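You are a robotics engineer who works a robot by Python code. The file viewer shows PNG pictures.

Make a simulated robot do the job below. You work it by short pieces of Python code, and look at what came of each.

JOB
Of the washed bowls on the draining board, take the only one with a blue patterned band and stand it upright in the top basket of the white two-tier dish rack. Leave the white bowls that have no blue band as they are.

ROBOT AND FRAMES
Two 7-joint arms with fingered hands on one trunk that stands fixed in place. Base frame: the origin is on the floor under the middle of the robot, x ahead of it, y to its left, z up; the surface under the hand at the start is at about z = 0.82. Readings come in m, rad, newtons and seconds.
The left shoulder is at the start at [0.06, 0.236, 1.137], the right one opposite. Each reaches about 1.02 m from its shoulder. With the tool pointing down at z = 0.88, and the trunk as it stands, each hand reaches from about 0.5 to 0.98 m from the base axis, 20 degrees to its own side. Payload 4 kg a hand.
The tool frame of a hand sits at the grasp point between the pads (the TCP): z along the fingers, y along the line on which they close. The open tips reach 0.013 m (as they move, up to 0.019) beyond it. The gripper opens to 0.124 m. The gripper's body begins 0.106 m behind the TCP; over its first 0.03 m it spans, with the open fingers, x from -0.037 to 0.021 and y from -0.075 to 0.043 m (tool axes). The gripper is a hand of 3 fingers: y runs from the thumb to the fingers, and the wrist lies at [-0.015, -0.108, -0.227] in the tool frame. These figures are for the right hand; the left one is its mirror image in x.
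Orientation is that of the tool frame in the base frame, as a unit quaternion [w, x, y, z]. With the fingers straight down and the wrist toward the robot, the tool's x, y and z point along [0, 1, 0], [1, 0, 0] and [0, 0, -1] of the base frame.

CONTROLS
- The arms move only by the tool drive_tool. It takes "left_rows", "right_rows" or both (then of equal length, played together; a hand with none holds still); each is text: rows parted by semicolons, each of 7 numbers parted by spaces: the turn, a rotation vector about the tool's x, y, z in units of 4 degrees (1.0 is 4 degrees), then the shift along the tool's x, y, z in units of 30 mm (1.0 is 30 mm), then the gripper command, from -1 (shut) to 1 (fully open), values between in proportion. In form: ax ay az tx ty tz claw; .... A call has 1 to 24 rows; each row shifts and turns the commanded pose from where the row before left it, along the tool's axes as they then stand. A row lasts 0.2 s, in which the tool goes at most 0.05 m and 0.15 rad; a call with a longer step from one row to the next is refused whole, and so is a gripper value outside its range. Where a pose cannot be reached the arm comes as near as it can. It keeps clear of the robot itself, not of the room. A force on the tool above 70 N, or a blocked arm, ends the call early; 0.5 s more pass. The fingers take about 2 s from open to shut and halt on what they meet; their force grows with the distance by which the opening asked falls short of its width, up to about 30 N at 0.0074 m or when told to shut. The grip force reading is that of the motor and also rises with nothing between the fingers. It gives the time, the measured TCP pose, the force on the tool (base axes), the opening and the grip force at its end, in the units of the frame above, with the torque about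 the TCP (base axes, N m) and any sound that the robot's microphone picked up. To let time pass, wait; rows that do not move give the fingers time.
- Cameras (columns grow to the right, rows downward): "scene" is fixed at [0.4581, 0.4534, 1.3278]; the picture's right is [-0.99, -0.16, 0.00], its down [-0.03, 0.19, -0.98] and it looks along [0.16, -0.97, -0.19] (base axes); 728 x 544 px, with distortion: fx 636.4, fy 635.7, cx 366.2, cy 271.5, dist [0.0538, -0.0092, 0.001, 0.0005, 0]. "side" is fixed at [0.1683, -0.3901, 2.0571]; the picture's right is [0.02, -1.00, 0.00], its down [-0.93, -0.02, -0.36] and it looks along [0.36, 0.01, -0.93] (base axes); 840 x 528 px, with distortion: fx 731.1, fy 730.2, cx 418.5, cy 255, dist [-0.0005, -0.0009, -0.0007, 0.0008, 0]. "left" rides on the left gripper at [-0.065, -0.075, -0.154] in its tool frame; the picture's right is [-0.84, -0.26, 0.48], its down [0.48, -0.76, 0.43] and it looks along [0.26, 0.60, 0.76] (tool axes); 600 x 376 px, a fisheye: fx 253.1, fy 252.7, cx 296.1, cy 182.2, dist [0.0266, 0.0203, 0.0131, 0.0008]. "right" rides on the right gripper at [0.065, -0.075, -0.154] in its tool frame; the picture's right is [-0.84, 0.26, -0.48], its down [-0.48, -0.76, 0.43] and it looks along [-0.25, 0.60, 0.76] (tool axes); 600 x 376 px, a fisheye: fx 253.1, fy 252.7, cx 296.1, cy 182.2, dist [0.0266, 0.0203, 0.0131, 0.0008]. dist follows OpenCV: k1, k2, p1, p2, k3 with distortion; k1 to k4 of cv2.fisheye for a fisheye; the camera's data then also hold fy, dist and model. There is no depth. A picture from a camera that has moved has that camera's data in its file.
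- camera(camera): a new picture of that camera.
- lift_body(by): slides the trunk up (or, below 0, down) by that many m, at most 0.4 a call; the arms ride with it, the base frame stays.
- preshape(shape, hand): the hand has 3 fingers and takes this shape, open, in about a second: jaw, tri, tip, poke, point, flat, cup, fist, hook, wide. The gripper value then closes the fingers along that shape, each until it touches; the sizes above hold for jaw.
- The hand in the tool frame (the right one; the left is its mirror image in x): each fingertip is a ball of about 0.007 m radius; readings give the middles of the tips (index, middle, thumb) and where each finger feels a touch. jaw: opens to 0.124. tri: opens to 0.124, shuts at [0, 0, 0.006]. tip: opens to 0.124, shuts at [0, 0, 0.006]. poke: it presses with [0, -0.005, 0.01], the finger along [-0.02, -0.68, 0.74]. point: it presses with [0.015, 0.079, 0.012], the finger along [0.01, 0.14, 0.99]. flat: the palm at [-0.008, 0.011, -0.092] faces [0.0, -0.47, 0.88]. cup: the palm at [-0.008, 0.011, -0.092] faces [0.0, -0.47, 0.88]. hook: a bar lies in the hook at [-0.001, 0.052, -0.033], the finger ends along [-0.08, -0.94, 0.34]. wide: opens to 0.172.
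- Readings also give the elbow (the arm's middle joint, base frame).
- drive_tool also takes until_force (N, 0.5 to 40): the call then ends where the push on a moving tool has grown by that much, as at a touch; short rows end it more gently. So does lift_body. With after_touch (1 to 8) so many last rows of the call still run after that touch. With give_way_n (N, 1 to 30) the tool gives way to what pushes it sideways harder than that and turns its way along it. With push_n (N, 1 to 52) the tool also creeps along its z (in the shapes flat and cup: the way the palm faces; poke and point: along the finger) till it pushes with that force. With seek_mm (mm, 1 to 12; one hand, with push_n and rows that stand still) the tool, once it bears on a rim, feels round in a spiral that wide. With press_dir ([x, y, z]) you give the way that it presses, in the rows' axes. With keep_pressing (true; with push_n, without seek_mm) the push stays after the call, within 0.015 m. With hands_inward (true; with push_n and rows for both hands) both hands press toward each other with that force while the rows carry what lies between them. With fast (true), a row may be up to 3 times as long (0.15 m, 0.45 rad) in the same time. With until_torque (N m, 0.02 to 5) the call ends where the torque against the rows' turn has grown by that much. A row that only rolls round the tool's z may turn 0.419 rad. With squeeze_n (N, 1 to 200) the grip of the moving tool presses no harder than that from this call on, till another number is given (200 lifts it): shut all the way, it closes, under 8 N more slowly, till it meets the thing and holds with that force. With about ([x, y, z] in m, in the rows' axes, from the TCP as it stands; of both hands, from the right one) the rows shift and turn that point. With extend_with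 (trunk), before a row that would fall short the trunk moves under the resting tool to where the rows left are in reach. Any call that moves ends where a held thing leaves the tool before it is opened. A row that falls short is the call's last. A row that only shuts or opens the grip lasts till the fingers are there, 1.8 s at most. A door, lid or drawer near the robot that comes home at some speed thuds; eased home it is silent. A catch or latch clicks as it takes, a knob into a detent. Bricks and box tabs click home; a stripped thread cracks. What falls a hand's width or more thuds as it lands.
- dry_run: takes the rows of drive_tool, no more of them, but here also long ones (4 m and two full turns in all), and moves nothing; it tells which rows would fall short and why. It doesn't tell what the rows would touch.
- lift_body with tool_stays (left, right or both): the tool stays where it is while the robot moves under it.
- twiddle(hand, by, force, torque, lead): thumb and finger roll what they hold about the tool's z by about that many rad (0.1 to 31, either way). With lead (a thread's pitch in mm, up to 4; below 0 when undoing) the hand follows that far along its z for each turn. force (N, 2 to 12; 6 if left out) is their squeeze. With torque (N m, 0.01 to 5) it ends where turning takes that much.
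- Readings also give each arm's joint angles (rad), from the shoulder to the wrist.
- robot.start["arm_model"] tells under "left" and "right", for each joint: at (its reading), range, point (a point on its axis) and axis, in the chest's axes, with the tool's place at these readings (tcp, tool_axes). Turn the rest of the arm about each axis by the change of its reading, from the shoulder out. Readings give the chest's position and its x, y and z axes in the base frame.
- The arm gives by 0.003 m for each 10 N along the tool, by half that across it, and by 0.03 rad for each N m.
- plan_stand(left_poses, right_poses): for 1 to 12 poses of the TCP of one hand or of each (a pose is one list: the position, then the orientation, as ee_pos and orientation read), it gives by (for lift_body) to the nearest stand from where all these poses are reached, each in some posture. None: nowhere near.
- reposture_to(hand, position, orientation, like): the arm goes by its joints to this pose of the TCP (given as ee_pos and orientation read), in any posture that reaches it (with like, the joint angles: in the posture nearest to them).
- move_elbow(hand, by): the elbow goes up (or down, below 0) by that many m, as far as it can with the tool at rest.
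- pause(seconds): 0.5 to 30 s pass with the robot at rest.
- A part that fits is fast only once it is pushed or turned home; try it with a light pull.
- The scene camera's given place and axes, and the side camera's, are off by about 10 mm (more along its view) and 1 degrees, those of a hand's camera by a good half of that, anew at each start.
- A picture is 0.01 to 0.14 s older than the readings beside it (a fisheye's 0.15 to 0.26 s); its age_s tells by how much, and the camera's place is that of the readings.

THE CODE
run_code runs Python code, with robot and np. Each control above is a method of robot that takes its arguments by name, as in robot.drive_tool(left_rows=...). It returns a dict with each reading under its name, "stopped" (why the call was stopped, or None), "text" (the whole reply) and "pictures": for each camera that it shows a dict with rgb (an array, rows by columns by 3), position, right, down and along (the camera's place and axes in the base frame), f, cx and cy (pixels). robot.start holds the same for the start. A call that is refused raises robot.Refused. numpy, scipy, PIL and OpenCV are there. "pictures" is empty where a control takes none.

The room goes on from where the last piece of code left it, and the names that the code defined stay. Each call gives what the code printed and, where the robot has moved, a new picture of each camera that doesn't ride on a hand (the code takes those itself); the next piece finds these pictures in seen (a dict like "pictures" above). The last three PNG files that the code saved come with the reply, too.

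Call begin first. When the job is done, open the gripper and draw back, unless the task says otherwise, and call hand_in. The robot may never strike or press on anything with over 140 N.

Request:
begin()

```text
The code runs in /workdir/runs/start0.
time: 0.0
left_ee_pos: [0.4361, -0.062, 1.3733]
left_orientation: [0.0, 0.708, 0.707, 0.0]
left_ft_force: [0.9, -0.6, 0.0]
left_ft_torque: [0.01, 0.01, -0.03]
left_opening: 0.1236
left_gripper_force: 0.0
left_shape: jaw
left_fingertips: [[-0.0083, 0.0685, 0.0056], [0.0094, 0.0694, 0.0053], [0.0004, -0.0694, 0.0022]]
left_joint angles: [-0.991, 0.232, 0.017, 1.55, -0.747, 1.325, 1.068]
left_elbow: [0.1285, 0.26, 1.5299]
right_ee_pos: [0.341, -0.395, 1.3541]
right_orientation: [0.0, 0.707, 0.707, 0.0]
right_ft_force: [0.0, 0.3, 0.2]
right_ft_torque: [-0.01, 0.04, -0.01]
right_opening: 0.124
right_gripper_force: 0.1
right_shape: jaw
right_fingertips: [[0.008, 0.0691, 0.0054], [-0.0094, 0.0689, 0.0045], [-0.0003, -0.0686, 0.002]]
right_joint angles: [0.122, -0.571, 0.024, 1.916, -0.227, 1.112, -0.187]
right_elbow: [-0.1225, -0.3389, 1.4784]
trunk travel left (down, up): [-0.5, 0.09]
chest position: [0.0007, -0.0025, 1.137]
chest axes: [[1.0, 0.0002, -0.0004], [-0.0002, 1.0, 0.0008], [0.0004, -0.0008, 1.0]]
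at 0 s; pictures: scene, side
```

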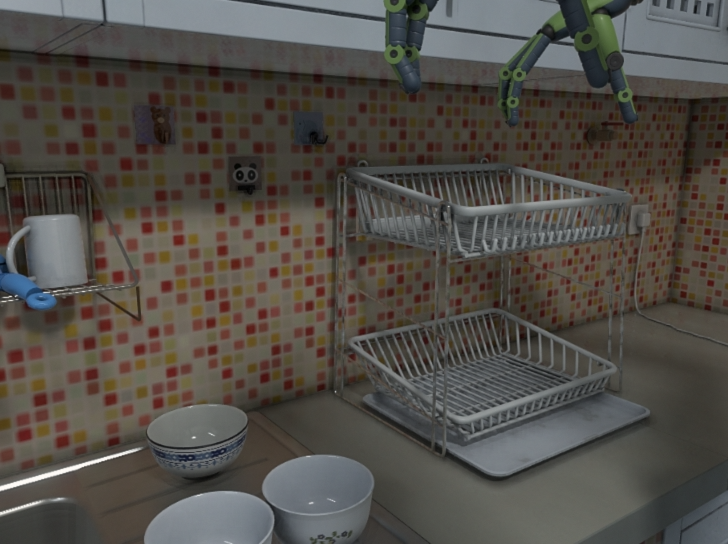

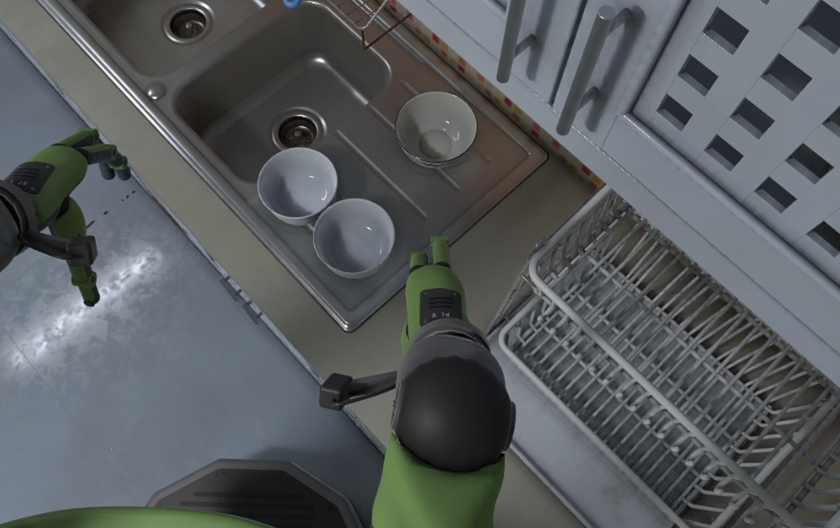

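```python
from PIL import Image
import cv2, json
print({k:v for k,v in robot.start.items() if k not in ('pictures','text')})
for c,p in robot.start['pictures'].items():
    print(c,{k:v for k,v in p.items() if k!='rgb'})
    Image.fromarray(p['rgb']).save(f'/workdir/runs/start0/s0_{c}.png')
for c in ['left','right']:
    r=robot.camera(camera=c)
    p=r['pictures'][c]
    print(c,{k:v for k,v in p.items() if k!='rgb'})
    Image.fromarray(p['rgb']).resize((1200,752),Image.LANCZOS).save(f'h_{c}.png')
```

```text
{'stopped': None, 'time': 0.0, 'left_ee_pos': [0.4361, -0.062, 1.3733], 'left_orientation': [0.0, 0.708, 0.707, 0.0], 'left_ft_force': [0.9, -0.6, 0.0], 'left_ft_torque': [0.01, 0.01, -0.03], 'left_opening': 0.1236, 'left_gripper_force': 0.0, 'left_shape': 'jaw', 'left_fingertips': [[-0.0083, 0.0685, 0.0056], [0.0094, 0.0694, 0.0053], [0.0004, -0.0694, 0.0022]], 'left_joint angles': [-0.991, 0.232, 0.017, 1.55, -0.747, 1.325, 1.068], 'left_elbow': [0.1285, 0.26, 1.5299], 'right_ee_pos': [0.341, -0.395, 1.3541], 'right_orientation': [0.0, 0.707, 0.707, 0.0], 'right_ft_force': [0.0, 0.3, 0.2], 'right_ft_torque': [-0.01, 0.04, -0.01], 'right_opening': 0.124, 'right_gripper_force': 0.1, 'right_shape': 'jaw', 'right_fingertips': [[0.008, 0.0691, 0.0054], [-0.0094, 0.0689, 0.0045], [-0.0003, -0.0686, 0.002]], 'right_joint angles': [0.122, -0.571, 0.024, 1.916, -0.227, 1.112, -0.187], 'right_elbow': [-0.1225, -0.3389, 1.4784], 'trunk travel left (down, up)': [-0.5, 0.09], 'chest position': [0.0007, -0.0025, 1.137], 'chest axes': [[1.0, 0.0002, -0.0004], [-0.0002, 1.0, 0.0008], [0.0004, -0.0008, 1.0]], 'arm_model': {'left': {'at': [-0.99152, 0.2323, 0.01798, 1.5502, -0.74613, 1.32436, 1.06814], 'range': [[-2.25147, 2.25147], [-1.46608, 2.05949], [-2.56563, 2.56563], [0.03491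, 2.56563], [-2.86234, 2.86234], [-2.00713, 2.00713], [-3.00197, 3.00197]], 'point': [[0.0596, 0.1773, -0.1615], [0.0595, 0.2365, 0.0001], [0.0745, 0.2548, 0.117], [0.1298, 0.264, 0.3925], [0.1961, 0.1697, 0.4413], [0.3275, -0.0449, 0.4633], [0.3696, -0.045, 0.4074]], 'axis': [[-0.0004, 0.3436, 0.9391], [0.8369, 0.5141, -0.1878], [-0.1256, -0.1534, -0.9802], [0.8464, 0.4989, -0.1866], [-0.5201, 0.8497, -0.0873], [0.6995, 0.4823, 0.5273], [-0.6022, 0.0005, 0.7984]], 'slides': [False, False, False, False, False, False, False], 'tcp': [0.4352, -0.0602, 0.2366], 'tool_axes': [[-0.0002, 1.0, -0.0008], [1.0, 0.0002, 0.0004], [0.0004, -0.0008, -1.0]]}, 'right': {'at': [0.12147, -0.57072, 0.02461, 1.91672, -0.22707, 1.11212, -0.18623], 'range': [[-2.25147, 2.25147], [-1.46608, 2.05949], [-2.56563, 2.56563], [0.03491, 2.56563], [-2.86234, 2.86234], [-2.00713, 2.00713], [-3.00197, 3.00197]], 'point': [[0.0596, -0.1758, -0.1612], [0.0595, -0.2347, 0.0005], [-0.0045, -0.2617, 0.0974], [-0.1209, -0.3349, 0.3426], [-0.0143, -0.3664, 0.4001], [0.2308, -0.4082, 0.4448], [0.2729, -0.4082, 0.3889]], 'axis': [[0.0004, 0.3422, -0.9396], [0.121, 0.9327, 0.3397], [-0.5366, -0.2265, 0.8129], [0.1005, 0.9393, 0.328], [0.9702, -0.1656, 0.1771], [0.1476, 0.9828, 0.1107], [0.6021, -0.0005, -0.7984]], 'slides': [False, False, False, False, False, False, False], 'tcp': [0.3384, -0.3933, 0.2181], 'tool_axes': [[-0.0002, 1.0, -0.0008], [1.0, 0.0002, 0.0004], [0.0004, -0.0007, -1.0]]}}}
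scene {'position': array([0.4581, 0.4534, 1.3278]), 'right': array([-0.9867, -0.1626,  0.    ]), 'down': array([-0.0306,  0.1858, -0.9821]), 'along': array([ 0.1596, -0.969 , -0.1883]), 'f': 636.4, 'cx': 366.2, 'cy': 271.5, 'fy': 635.7, 'dist': array([ 0.0538, -0.0092,  0.001 ,  0.0005,  0.    ]), 'model': 'radial', 'age_s': 0.028}
right {'position': array([ 0.2644, -0.3299,  1.5082]), 'right': array([ 0.2571, -0.838 ,  0.4812]), 'down': array([-0.7603, -0.4828, -0.4346]), 'along': array([ 0.5965, -0.2542, -0.7613]), 'f': 253.1, 'cx': 296.1, 'cy': 182.2, 'fy': 252.7, 'dist': array([0.0266, 0.0203, 0.0131, 0.0008]), 'model': 'fisheye', 'age_s': 0.212}
left {'position': array([ 0.3624, -0.1278,  1.527 ]), 'right': array([-0.258 , -0.8361, -0.484 ]), 'down': array([-0.7606,  0.4846, -0.4318]), 'along': array([ 0.5957,  0.2568, -0.7611]), 'f': 253.1, 'cx': 296.1, 'cy': 182.2, 'fy': 252.7, 'dist': array([0.0266, 0.0203, 0.0131, 0.0008]), 'model': 'fisheye', 'age_s': 0.187}
side {'position': array([ 0.1683, -0.3901,  2.0571]), 'right': array([ 0.0239, -0.9997,  0.    ]), 'down': array([-0.9335, -0.0223, -0.3578]), 'along': array([ 0.3577,  0.0085, -0.9338]), 'f': 731.1, 'cx': 418.5, 'cy': 255.0, 'fy': 730.2, 'dist': array([-0.0005, -0.0009, -0.0007,  0.0008,  0.    ]), 'model': 'radial', 'age_s': 0.046}
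left {'position': array([ 0.3624, -0.1278,  1.527 ]), 'right': array([-0.258 , -0.8361, -0.484 ]), 'down': array([-0.7606,  0.4846, -0.4318]), 'along': array([ 0.5957,  0.2568, -0.7611]), 'f': 253.1, 'cx': 296.1, 'cy': 182.2, 'fy': 252.7, 'dist': array([0.0266, 0.0203, 0.0131, 0.0008]), 'model': 'fisheye', 'age_s': 0.187}
right {'position': array([ 0.2644, -0.3299,  1.5082]), 'right': array([ 0.2571, -0.838 ,  0.4812]), 'down': array([-0.7603, -0.4828, -0.4346]), 'along': array([ 0.5965, -0.2542, -0.7613]), 'f': 253.1, 'cx': 296.1, 'cy': 182.2, 'fy': 252.7, 'dist': array([0.0266, 0.0203, 0.0131, 0.0008]), 'model': 'fisheye', 'age_s': 0.212}
at 0 s; pictures: s0_side.png, h_left.png, h_right.png
```

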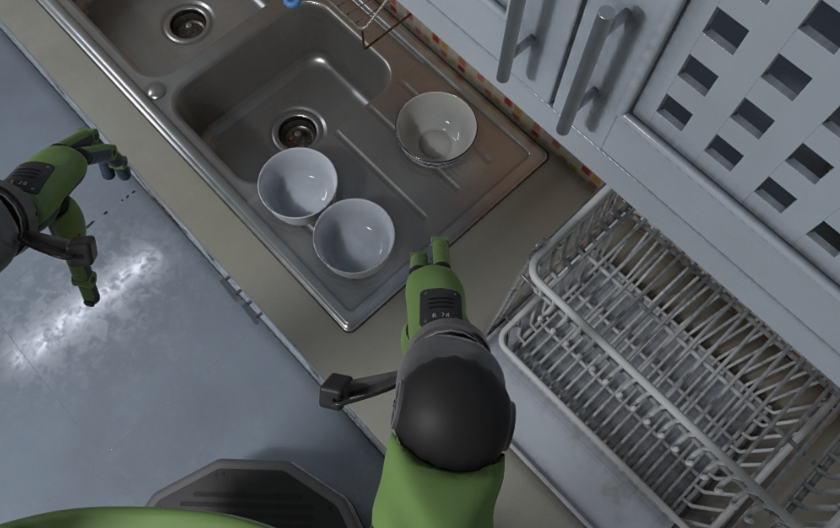

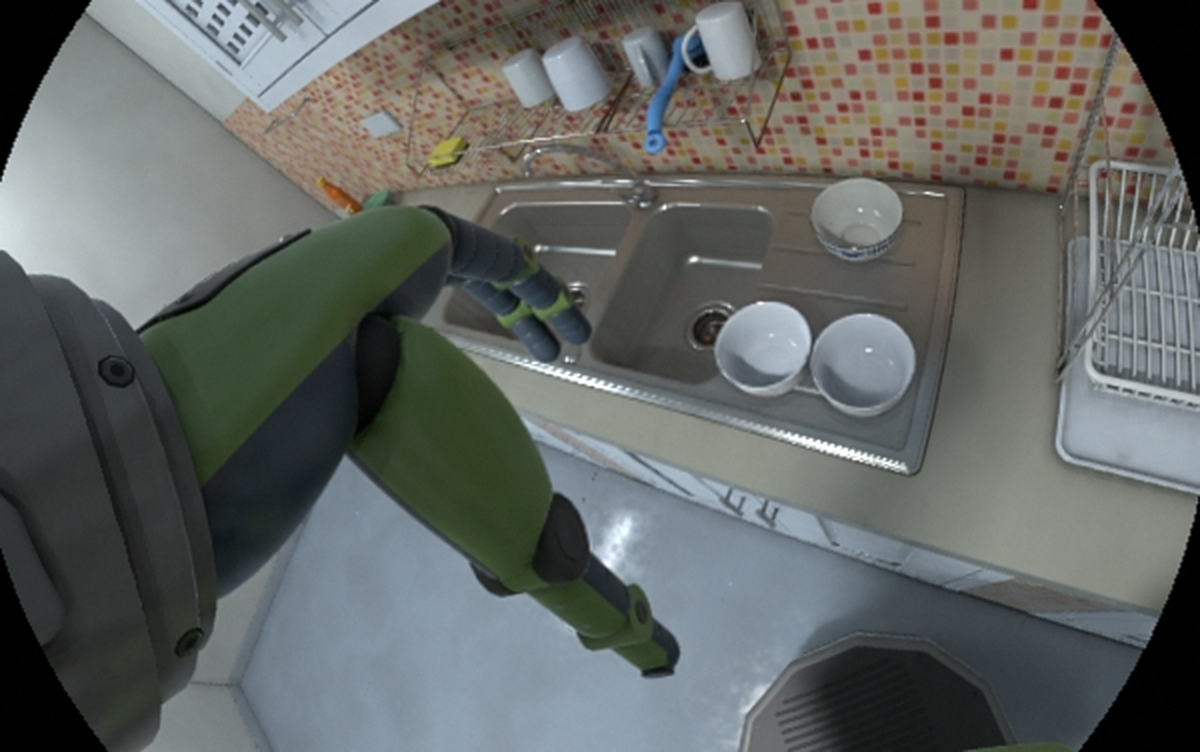

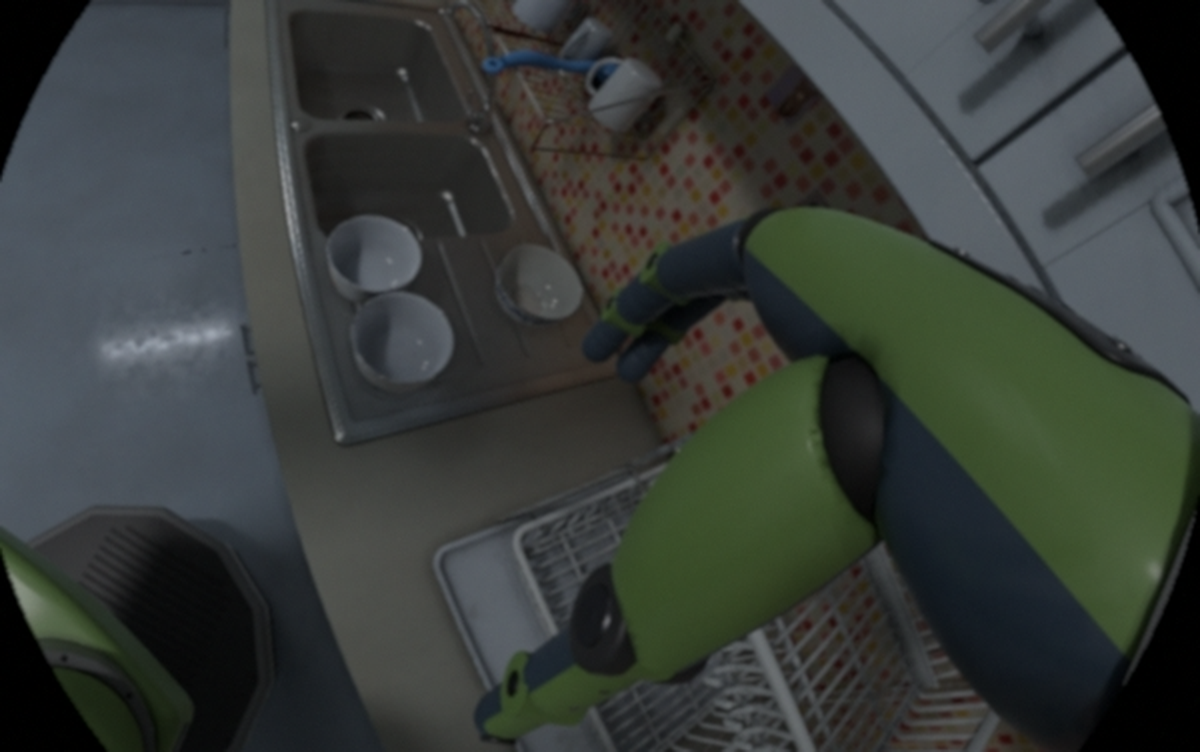

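```python
from scipy.spatial.transform import Rotation as Rot
def Kof(p): return np.array([[p['f'],0,p['cx']],[0,p['fy'],p['cy']],[0,0,1.]])
def Rof(p): 
    R=np.array([p['right'],p['down'],p['along']],float)
    U,S,Vt=np.linalg.svd(R); return U@Vt
def ray(p,u,v):
    pt=np.array([[[u,v]]],float)
    if p['model']=='fisheye':
        n=cv2.fisheye.undistortPoints(pt,Kof(p),np.array(p['dist'],float))[0,0]
    else:
        n=cv2.undistortPoints(pt,Kof(p),np.array(p['dist'],float))[0,0]
    d=Rof(p).T@np.array([n[0],n[1],1.]); return np.array(p['position'],float),d/np.linalg.norm(d)
def proj(p,P):
    P=np.atleast_2d(np.array(P,float)); Q=(P-p['position'])@Rof(p).T
    if p['model']=='fisheye':
        r=np.hypot(Q[:,0],Q[:,1]); th=np.arctan2(r,Q[:,2]); k=p['dist']
        td=th*(1+k[0]*th**2+k[1]*th**4+k[2]*th**6+k[3]*th**8)
        s=td/np.maximum(r,1e-9)
        return np.c_[p['f']*Q[:,0]*s+p['cx'],p['fy']*Q[:,1]*s+p['cy']]
    o,_=cv2.projectPoints(Q.reshape(-1,1,3),np.zeros(3),np.zeros(3),Kof(p),np.array(p['dist'],float))
    return o.reshape(-1,2)
def tri(obs):
    A=np.zeros((3,3));b=np.zeros(3);rs=[]
    for p,u,v in obs:
        o,d=ray(p,u,v);M=np.eye(3)-np.outer(d,d);A+=M;b+=M@o;rs.append((o,M))
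    X=np.linalg.solve(A,b)
    return X.round(4),[round(float(np.linalg.norm(M@(X-o))),4) for o,M in rs]
def onz(p,u,v,z):
    o,d=ray(p,u,v); return (o+d*(z-o[2])/d[2]).round(4)
def crop(p,x0,y0,x1,y1,s,name,gain=1.0,grid=20,pts=None):
    from PIL import ImageDraw
    a=p['rgb'][y0:y1,x0:x1].astype(float)
    a=np.clip(255*(a/255)**(1/gain),0,255).astype(np.uint8)
    im=Image.fromarray(a).resize((int((x1-x0)*s),int((y1-y0)*s)),Image.BICUBIC)
    d=ImageDraw.Draw(im)
    if grid:
        for x in range((x0//grid+1)*grid,x1,grid):
            X=(x-x0+.5)*s; d.line([(X,0),(X,8)],fill=(255,255,0)); d.text((X+2,8),str(x),fill=(255,255,0))
        for y in range((y0//grid+1)*grid,y1,grid):
            Y=(y-y0+.5)*s; d.line([(0,Y),(8,Y)],fill=(255,255,0)); d.text((10,Y-5),str(y),fill=(255,255,0))
    if pts is not None:
        for (u,v) in pts:
            X=(u-x0+.5)*s;Y=(v-y0+.5)*s
            d.ellipse([X-1.5,Y-1.5,X+1.5,Y+1.5],fill=(255,0,0))
    im.save(name)
S0=dict(robot.start['pictures'])
crop(S0['scene'],120,380,400,544,4,'a.png',1.3)
crop(S0['scene'],320,140,680,500,3,'b.png',1.3)
crop(S0['side'],380,60,840,528,2.4,'c.png',1.2)
```

```text
at 0 s; pictures: a.png, b.png, c.png
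```

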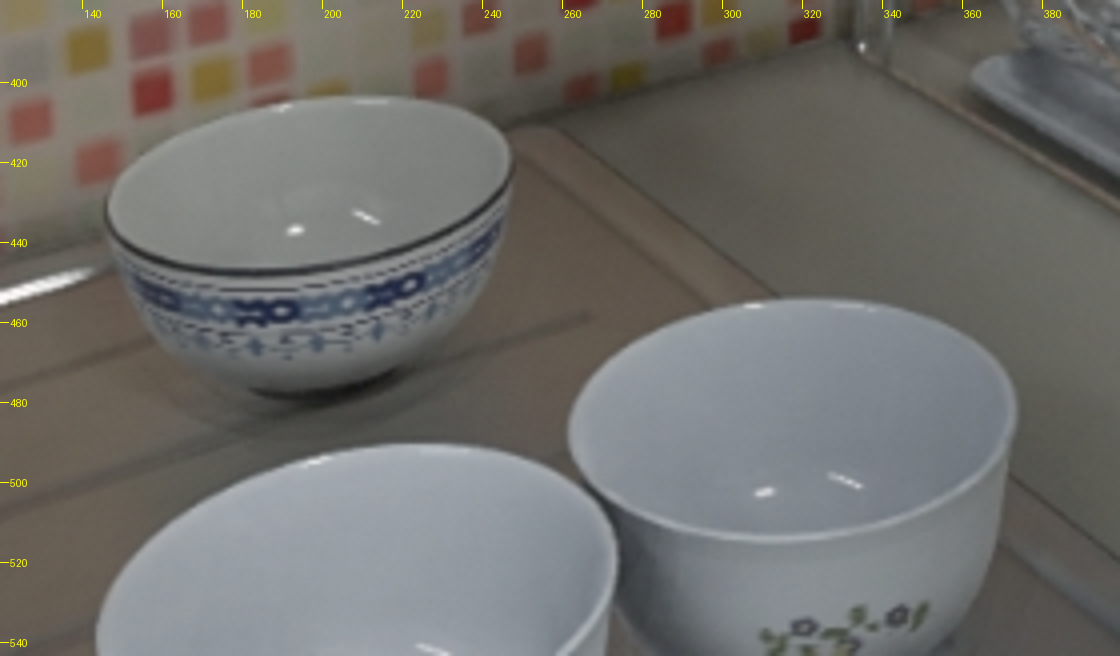

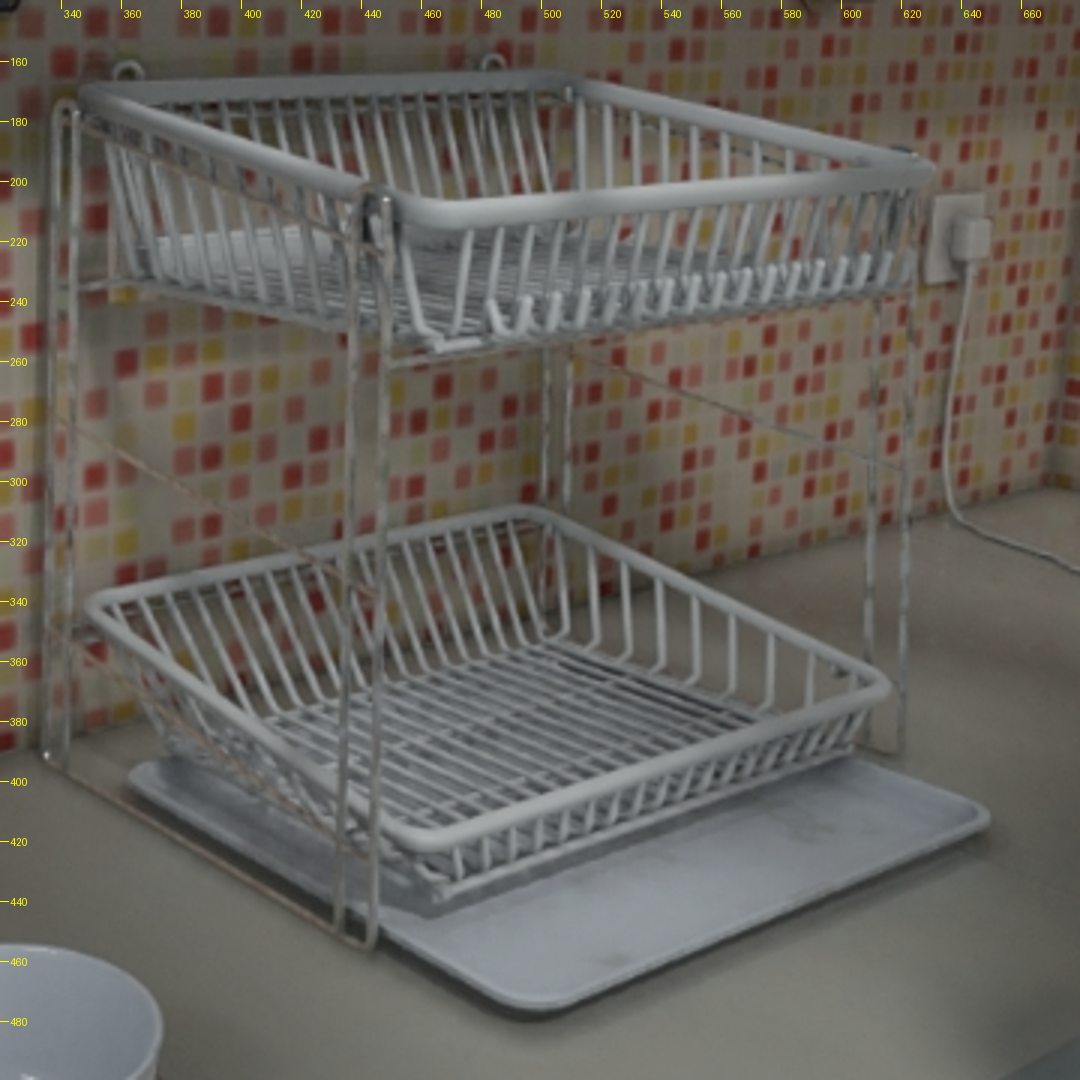

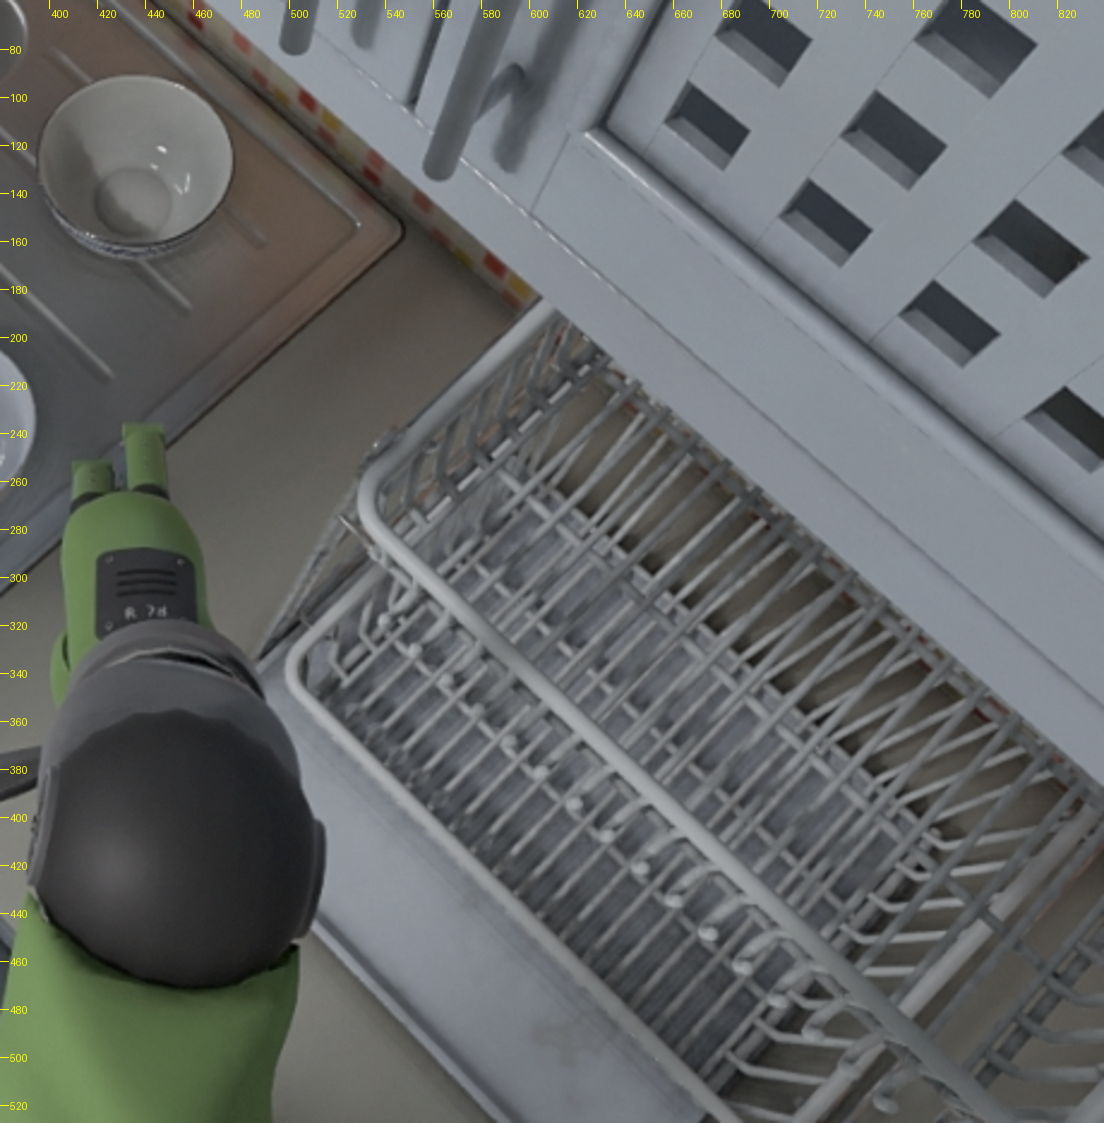

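```python
sc,sd,L0,R0=S0['scene'],S0['side'],S0['left'],S0['right']
print('bowl',tri([(sc,197,425),(sd,436.5,126),(L0,428.3,106.7),(R0,270.5,141.5)]))
print('bowl',tri([(sc,197,425),(sd,436.5,126)]))
print('white right',tri([(sc,318,484),(sd,354,235),(L0,431.5,180),(R0,200.5,169)]))
print('white left',tri([(sc,209,527),(sd,297.5,183),(L0,381.5,172),(R0,187,127)]))
print('rack FL top',tri([(sc,457,209),(sd,533,268)]))
print('lower FL',tri([(sc,457,419),(sd,502,338),(R0,259,268)]))
print('sink corner back',tri([(sc,254,411),(sd,547,155),(L0,482,93)]))
print('sink corner front',tri([(sd,348,331),(L0,457,237),(R0,169,222)]))
print('tray FL',tri([(sc,495,475),(L0,530,227),(R0,218,275)]))
crop(L0,300,0,600,260,4,'a.png',1.0)
crop(R0,120,0,600,376,2.5,'b.png',1.6)
crop(sc,0,0,728,200,2,'c.png',1.3)
```

```text
bowl (array([ 0.8522, -0.405 ,  0.9045]), [0.0133, 0.0075, 0.005, 0.0156])
bowl (array([ 0.8582, -0.4056,  0.9138]), [0.0025, 0.0025])
white right (array([ 0.6315, -0.2672,  0.9085]), [0.0085, 0.0101, 0.002, 0.0183])
white left (array([ 0.731 , -0.1631,  0.9052]), [0.0092, 0.008, 0.0036, 0.0156])
rack FL top (array([ 0.4745, -0.5198,  1.2375]), [0.0052, 0.0052])
lower FL (array([ 0.4614, -0.5173,  0.899 ]), [0.0103, 0.0089, 0.0191])
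sink corner back (array([ 0.8384, -0.6146,  0.8458]), [0.0079, 0.0002, 0.008])
sink corner front (array([ 0.4805, -0.259 ,  0.8338]), [0.0129, 0.0043, 0.0169])
tray FL (array([ 0.403 , -0.4326,  0.8549]), [0.0102, 0.0024, 0.0125])
at 0 s; pictures: a.png, b.png, c.png
```

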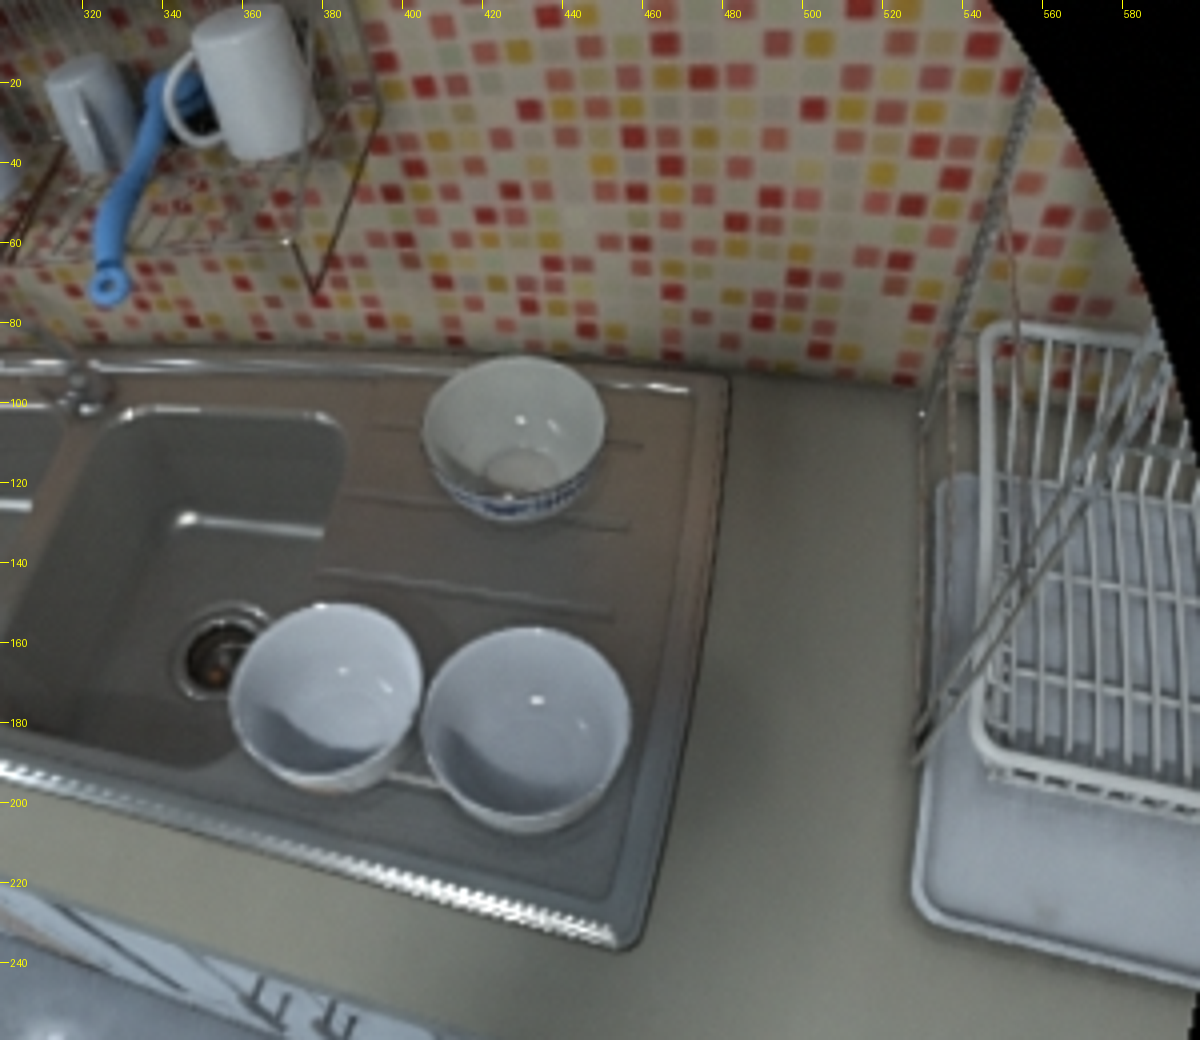

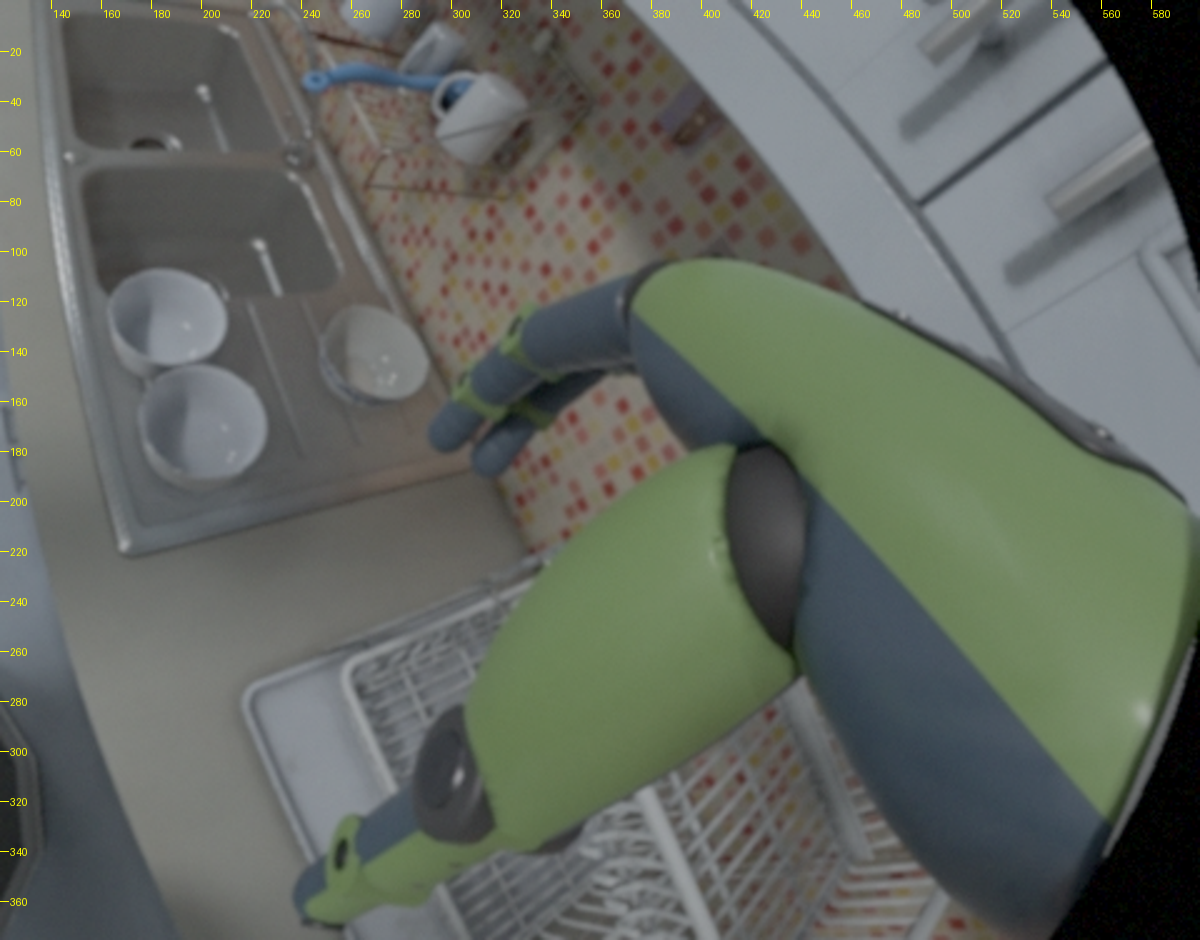

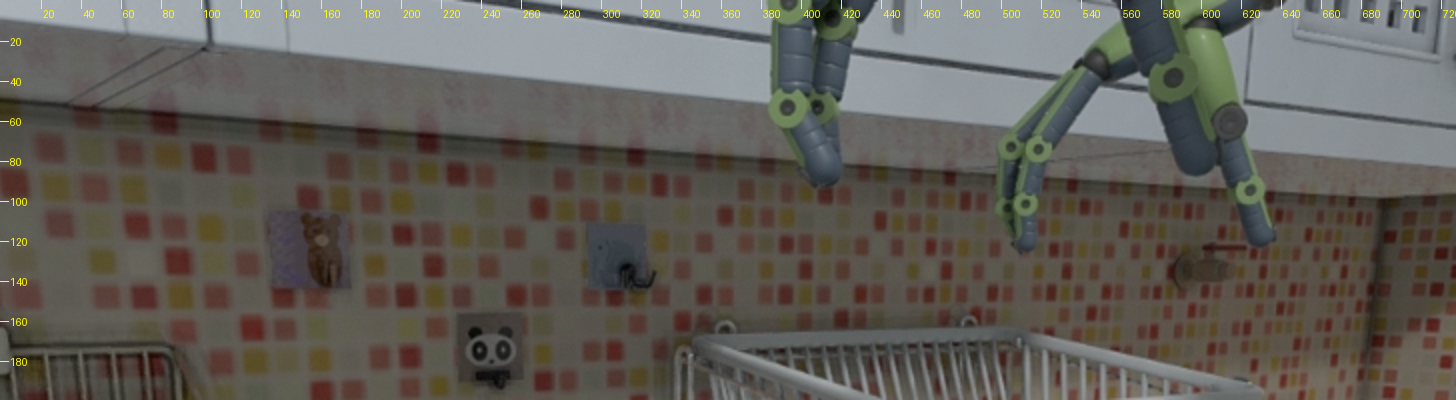

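```python
def Rq(q): return Rot.from_quat([q[1],q[2],q[3],q[0]]).as_matrix()
def qR(R):
    x,y,z,w=Rot.from_matrix(R).as_quat(); return [w,x,y,z]
def tips(r,h):
    return np.array(r[h+'_ee_pos'])+np.array(r[h+'_fingertips'])@Rq(r[h+'_orientation']).T
st=robot.start
for h in ['left','right']:
    T=tips(st,h);print(h,T.round(3));print(proj(sc,T).round(1),proj(sd,T).round(1))
print('L cam own',proj(L0,tips(st,'left')).round(1));print('R cam own',proj(R0,tips(st,'right')).round(1))
print('seam',tri([(sd,552,103),(R0,487,81)]))
print('handle2 end',tri([(sd,562,131),(R0,540,82)]), tri([(sd,562,131),(R0,540,82),(sc,449,15)]))
print('handle1 end',tri([(sd,503,79),(R0,490,21)]))
print('frame corner',tri([(sd,623,114),(R0,577,102)]),tri([(sd,623,114),(R0,577,102),(sc,647,19)]))
T=np.r_[tips(st,'left'),tips(st,'right')]
crop(sc,370,0,670,140,4,'a.png',1.3,pts=proj(sc,T))
crop(sd,0,100,480,330,2.8,'b.png',1.3,pts=proj(sd,T))
```

```text
left [[ 0.505 -0.07   1.368]
 [ 0.506 -0.053  1.368]
 [ 0.367 -0.062  1.371]]
[[415.7  98.1]
 [412.5  95.9]
 [601.2  88.9]] [[121.7 184.1]
 [105.  182.8]
 [ 87.6 308.9]]
right [[ 0.41  -0.387  1.349]
 [ 0.41  -0.404  1.35 ]
 [ 0.272 -0.395  1.352]]
[[512.8 132.1]
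 [512.2 131.7]
 [628.5 128.2]] [[421.1 282. ]
 [438.1 282.3]
 [426.6 417.8]]
L cam own [[287.4 169. ]
 [270.6 178. ]
 [326.6 337.3]]
R cam own [[305.8 166.5]
 [322.3 175.8]
 [266.8 331.8]]
seam (array([ 0.5322, -0.5035,  1.492 ]), [0.0027, 0.0027])
handle2 end (array([ 0.4787, -0.5026,  1.5331]), [0.003, 0.003]) (array([ 0.4914, -0.5088,  1.5221]), [0.0066, 0.0131, 0.0115])
handle1 end (array([ 0.5302, -0.4532,  1.5327]), [0.0003, 0.0003])
frame corner (array([ 0.4809, -0.548 ,  1.5545]), [0.0047, 0.0047]) (array([ 0.3609, -0.4849,  1.5461]), [0.1175, 0.0397, 0.1293])
at 0 s; pictures: a.png, b.png
```

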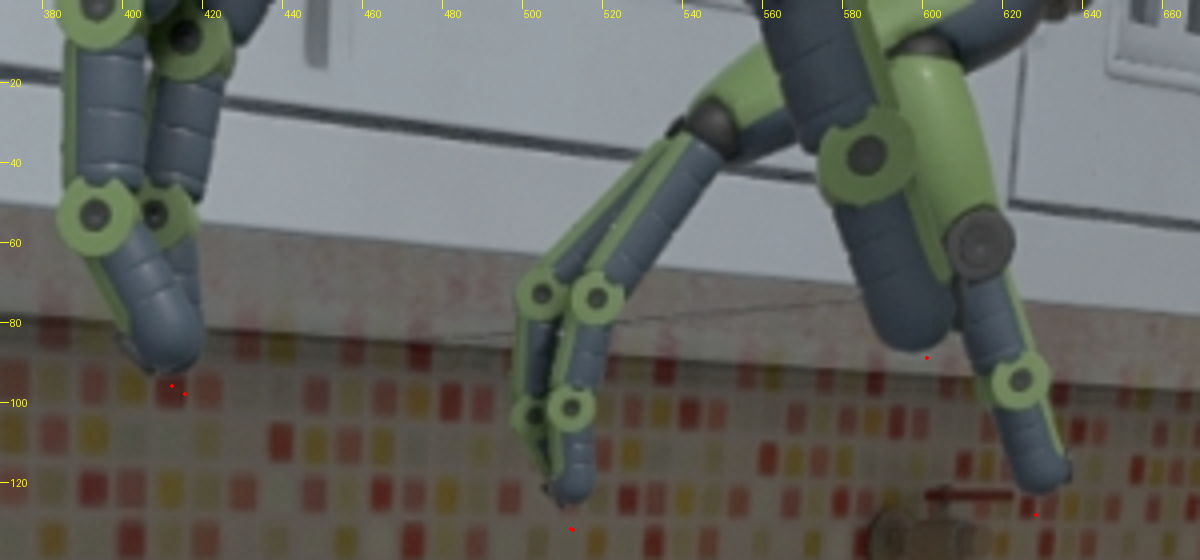

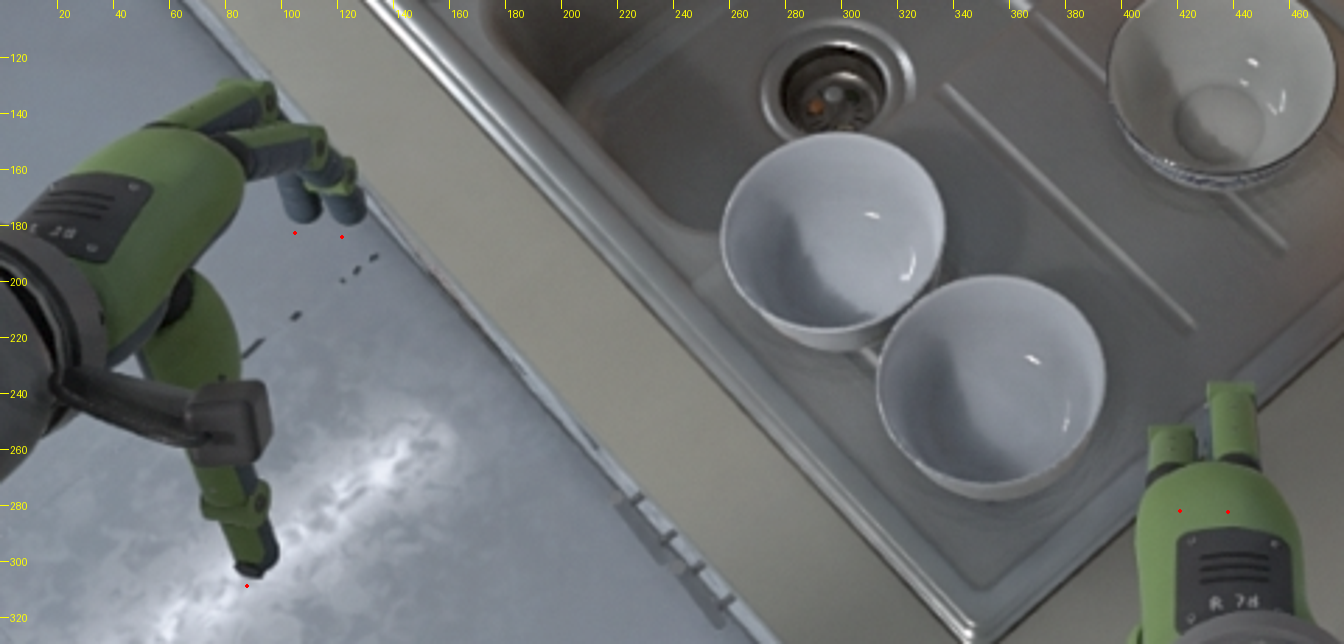

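```python
from scipy.spatial.transform import Slerp
state=dict(st)
grip={'left':1.0,'right':1.0}
def upd(r):
    for k,v in r.items():
        if k not in('pictures',): state[k]=v
    return r
def pose(h): return np.array(state[h+'_ee_pos'],float),Rq(state[h+'_orientation'])
def mkrows(p0,R0_,wps,g,step=0.03,astep=0.10):
    rows=[];p,R=np.array(p0,float),R0_
    for (p1,R1) in wps:
        p1=np.array(p1,float)
        rv=Rot.from_matrix(R.T@R1).as_rotvec()
        n=max(1,int(np.ceil(max(np.linalg.norm(p1-p)/step,np.linalg.norm(rv)/astep))))
        dp=(p1-p)/n
        for i in range(n):
            t=R.T@dp
            rows.append(list(np.degrees(rv/n)/4)+list(t/0.03)+[g])
            R=R@Rot.from_rotvec(rv/n).as_matrix();p=p+dp
    return rows
def txt(rows): return '; '.join(' '.join(f'{x:.4f}' for x in r) for r in rows)
def show(r,h):
    print('stop:',r.get('stopped'),'t',r.get('time'),'pos',r[h+'_ee_pos'],'q',r[h+'_orientation'],'F',r[h+'_ft_force'],'T',r[h+'_ft_torque'],'open',r[h+'_opening'],'gf',r[h+'_gripper_force'],'elbow',r[h+'_elbow'],'J',r[h+'_joint angles'])
    ex={k:v for k,v in r.items() if k not in st and k not in('text','pictures')}
    if ex: print('   extra',ex)
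def go(h,wps,g=None,step=0.03,astep=0.10,**kw):
    if g is not None: grip[h]=g
    rows=mkrows(*pose(h),wps,grip[h],step,astep)
    for i in range(0,len(rows),24):
        r=upd(robot.drive_tool(**{h+'_rows':txt(rows[i:i+24])},**kw))
        if r['stopped']: break
    show(r,h)
    p,R=pose(h);print('   err',(p-np.array(wps[-1][0])).round(4),np.degrees(Rot.from_matrix(wps[-1][1].T@R).magnitude()).round(2))
    return r
def dry(h,wps):
    rows=mkrows(*pose(h),wps,grip[h],0.1,0.3)
    r=robot.dry_run(**{h+'_rows':txt(rows)});print(r['text']);return r
AM=st['arm_model']
def fk(h,q,chest=None):
    m=AM[h];R=np.eye(3);t=np.zeros(3);pts=[]
    for i in range(7):
        a=np.array(m['axis'][i]);a/=np.linalg.norm(a);c=np.array(m['point'][i])
        pts.append(R@c+t)
        Ri=Rot.from_rotvec(a*(q[i]-m['at'][i])).as_matrix()
        t=R@(c-Ri@c)+t;R=R@Ri
    c0=np.array(state['chest position'] if chest is None else chest)
    return R@np.array(m['tcp'])+t+c0,R@np.array(m['tool_axes']).T,np.array(pts)+c0
def Rhs(az,el):
    # handshake: z toward azimuth az, pitched down el; y level, to the right
    a,e=np.radians([az,el])
    z=np.array([np.cos(a)*np.cos(e),np.sin(a)*np.cos(e),-np.sin(e)]);y=np.array([np.sin(a),-np.cos(a),0])
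    return np.c_[np.cross(y,z),y,z]
def Rz(d): return Rot.from_euler('z',d,degrees=True).as_matrix()
print(fk('right',state['right_joint angles']))
dry('right',[([0.45,-0.35,1.25],Rhs(-15,45)),([0.70,-0.36,1.05],Rhs(-15,45)),([0.85,-0.40,0.88],Rhs(-15,45))])
dry('right',[([0.35,-0.45,1.33],Rhs(-25,45)),([0.46,-0.72,1.21],Rhs(-25,45))])
```

```text
(array([ 0.33903007, -0.39631282,  1.35535974]), array([[ 5.12177776e-04,  9.99999312e-01,  1.14634540e-03],
       [ 9.99999716e-01, -5.11358973e-04, -8.93389597e-04],
       [-9.92722936e-04,  1.14694230e-03, -9.99999269e-01]]), array([[ 0.0603    , -0.1783    ,  0.9758    ],
       [ 0.0602    , -0.23719998,  1.13750001],
       [-0.00382374, -0.26415875,  1.23439581],
       [-0.12028913, -0.33730396,  1.47958111],
       [-0.01376653, -0.36895788,  1.53713998],
       [ 0.23125019, -0.41109253,  1.58198215],
       [ 0.27339194, -0.41113324,  1.52611363]]))
right hand would fall short: row 12, 13, 14 (row 12: joint 1, 2 at its end (1 is at the shoulder); short by 0.01 m and 0.0 rad; another posture of the arm reaches the last pose; with extend_with the robot looks for a place from which the rows are in reach)
right fingertips at the last pose, as now bent (base frame): [[0.839, -0.468, 0.882], [0.827, -0.465, 0.87], [0.867, -0.333, 0.879]]
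every row is in reach
right fingertips at the last pose, as now bent (base frame): [[0.437, -0.786, 1.212], [0.426, -0.781, 1.2], [0.488, -0.657, 1.209]]
at 0 s; pictures: scene, side
```

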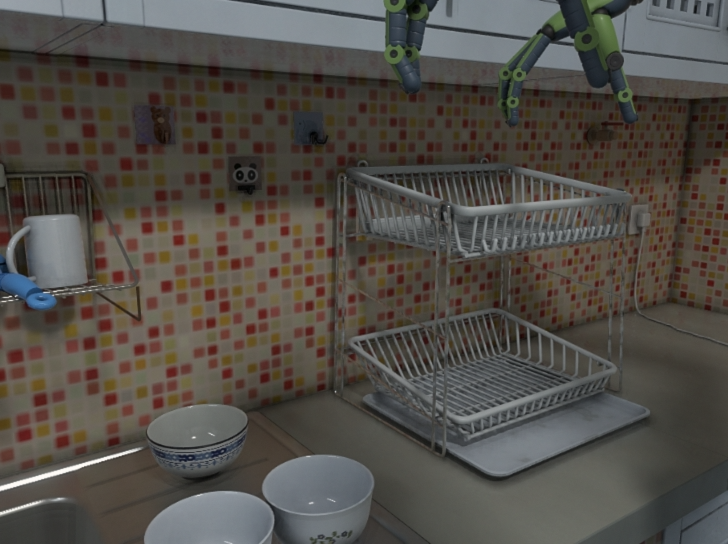

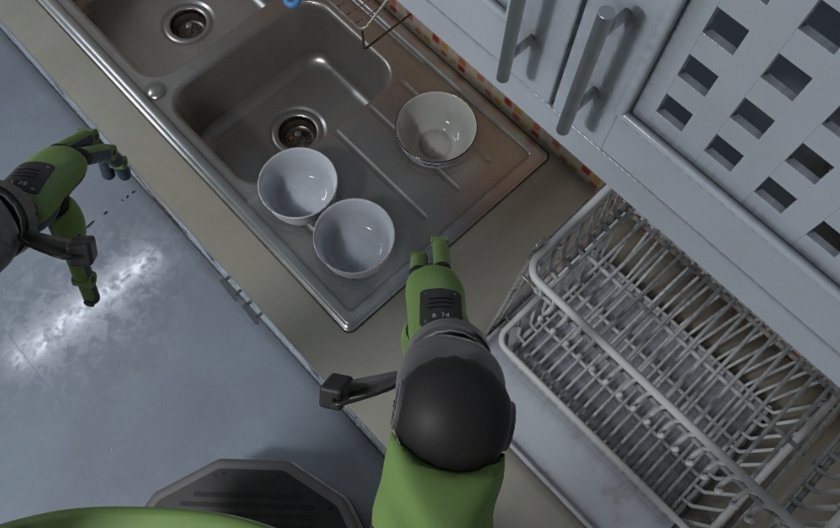

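```python
V={}  # name -> (camera, picture)
for c in S0: V['0'+c]=(c,S0[c])
def snap(c,name):
    p=robot.camera(camera=c)['pictures'][c]; p=dict(p)
    p['state']={k:v for k,v in state.items() if k not in('text','arm_model')}
    V[name]=(c,p); return p
Rd=np.array([[0,1,0],[1,0,0],[0,0,-1.]])
wp=[([0.46,-0.04,1.38],Rz(-45)@Rd)]
dry('left',wp)
r=go('left',wp)
print(r['text'])
p=snap('left','L1');crop(p,0,0,600,376,2,'a.png',1.0,grid=40)
```

```text
every row is in reach
left fingertips at the last pose, as now bent (base frame): [[0.503, -0.094, 1.375], [0.515, -0.082, 1.375], [0.411, 0.009, 1.378]]
stop: None t 2.9 pos [0.4591, -0.0388, 1.3797] q [0.001, 0.923, 0.385, 0.001] F [-0.4, -0.1, 0.4] T [-0.03, 0.01, 0.02] open 0.1236 gf 0.1 elbow [0.1326, 0.303, 1.5252] J [-0.721, 0.154, 0.084, 1.55, -0.276, 1.045, 0.033]
   extra {"left joints allow a turn about the tool's z of": [1.745, -2.094]}
   err [-0.0009  0.0012 -0.0003] 0.33
time: 2.9
left_ee_pos: [0.4591, -0.0388, 1.3797]
left_orientation: [0.001, 0.923, 0.385, 0.001]
left_ft_force: [-0.4, -0.1, 0.4]
left_ft_torque: [-0.03, 0.01, 0.02]
left_opening: 0.1236
left_gripper_force: 0.1
left_shape: jaw
left_fingertips: [[-0.0083, 0.0685, 0.0056], [0.0094, 0.0694, 0.0053], [0.0004, -0.0694, 0.0022]]
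left_joint angles: [-0.721, 0.154, 0.084, 1.55, -0.276, 1.045, 0.033]
left_elbow: [0.1326, 0.303, 1.5252]
right_ee_pos: [0.3415, -0.3948, 1.3544]
right_orientation: [-0.001, 0.707, 0.707, 0.0]
right_ft_force: [0.1, 0.0, 0.8]
right_ft_torque: [0.03, -0.03, -0.02]
right_opening: 0.124
right_gripper_force: 0.1
right_shape: jaw
right_fingertips: [[0.008, 0.0691, 0.0054], [-0.0094, 0.0689, 0.0045], [-0.0003, -0.0686, 0.002]]
right_joint angles: [0.12, -0.569, 0.024, 1.915, -0.227, 1.114, -0.187]
right_elbow: [-0.1225, -0.3389, 1.4784]
left joints allow a turn about the tool's z of: [1.745, -2.094]
trunk travel left (down, up): [-0.5, 0.09]
chest position: [0.0008, -0.0023, 1.137]
chest axes: [[1.0, 0.0, -0.0005], [0.0, 1.0, 0.0006], [0.0005, -0.0006, 1.0]]
at 3 s; pictures: scene, side, a.png
```

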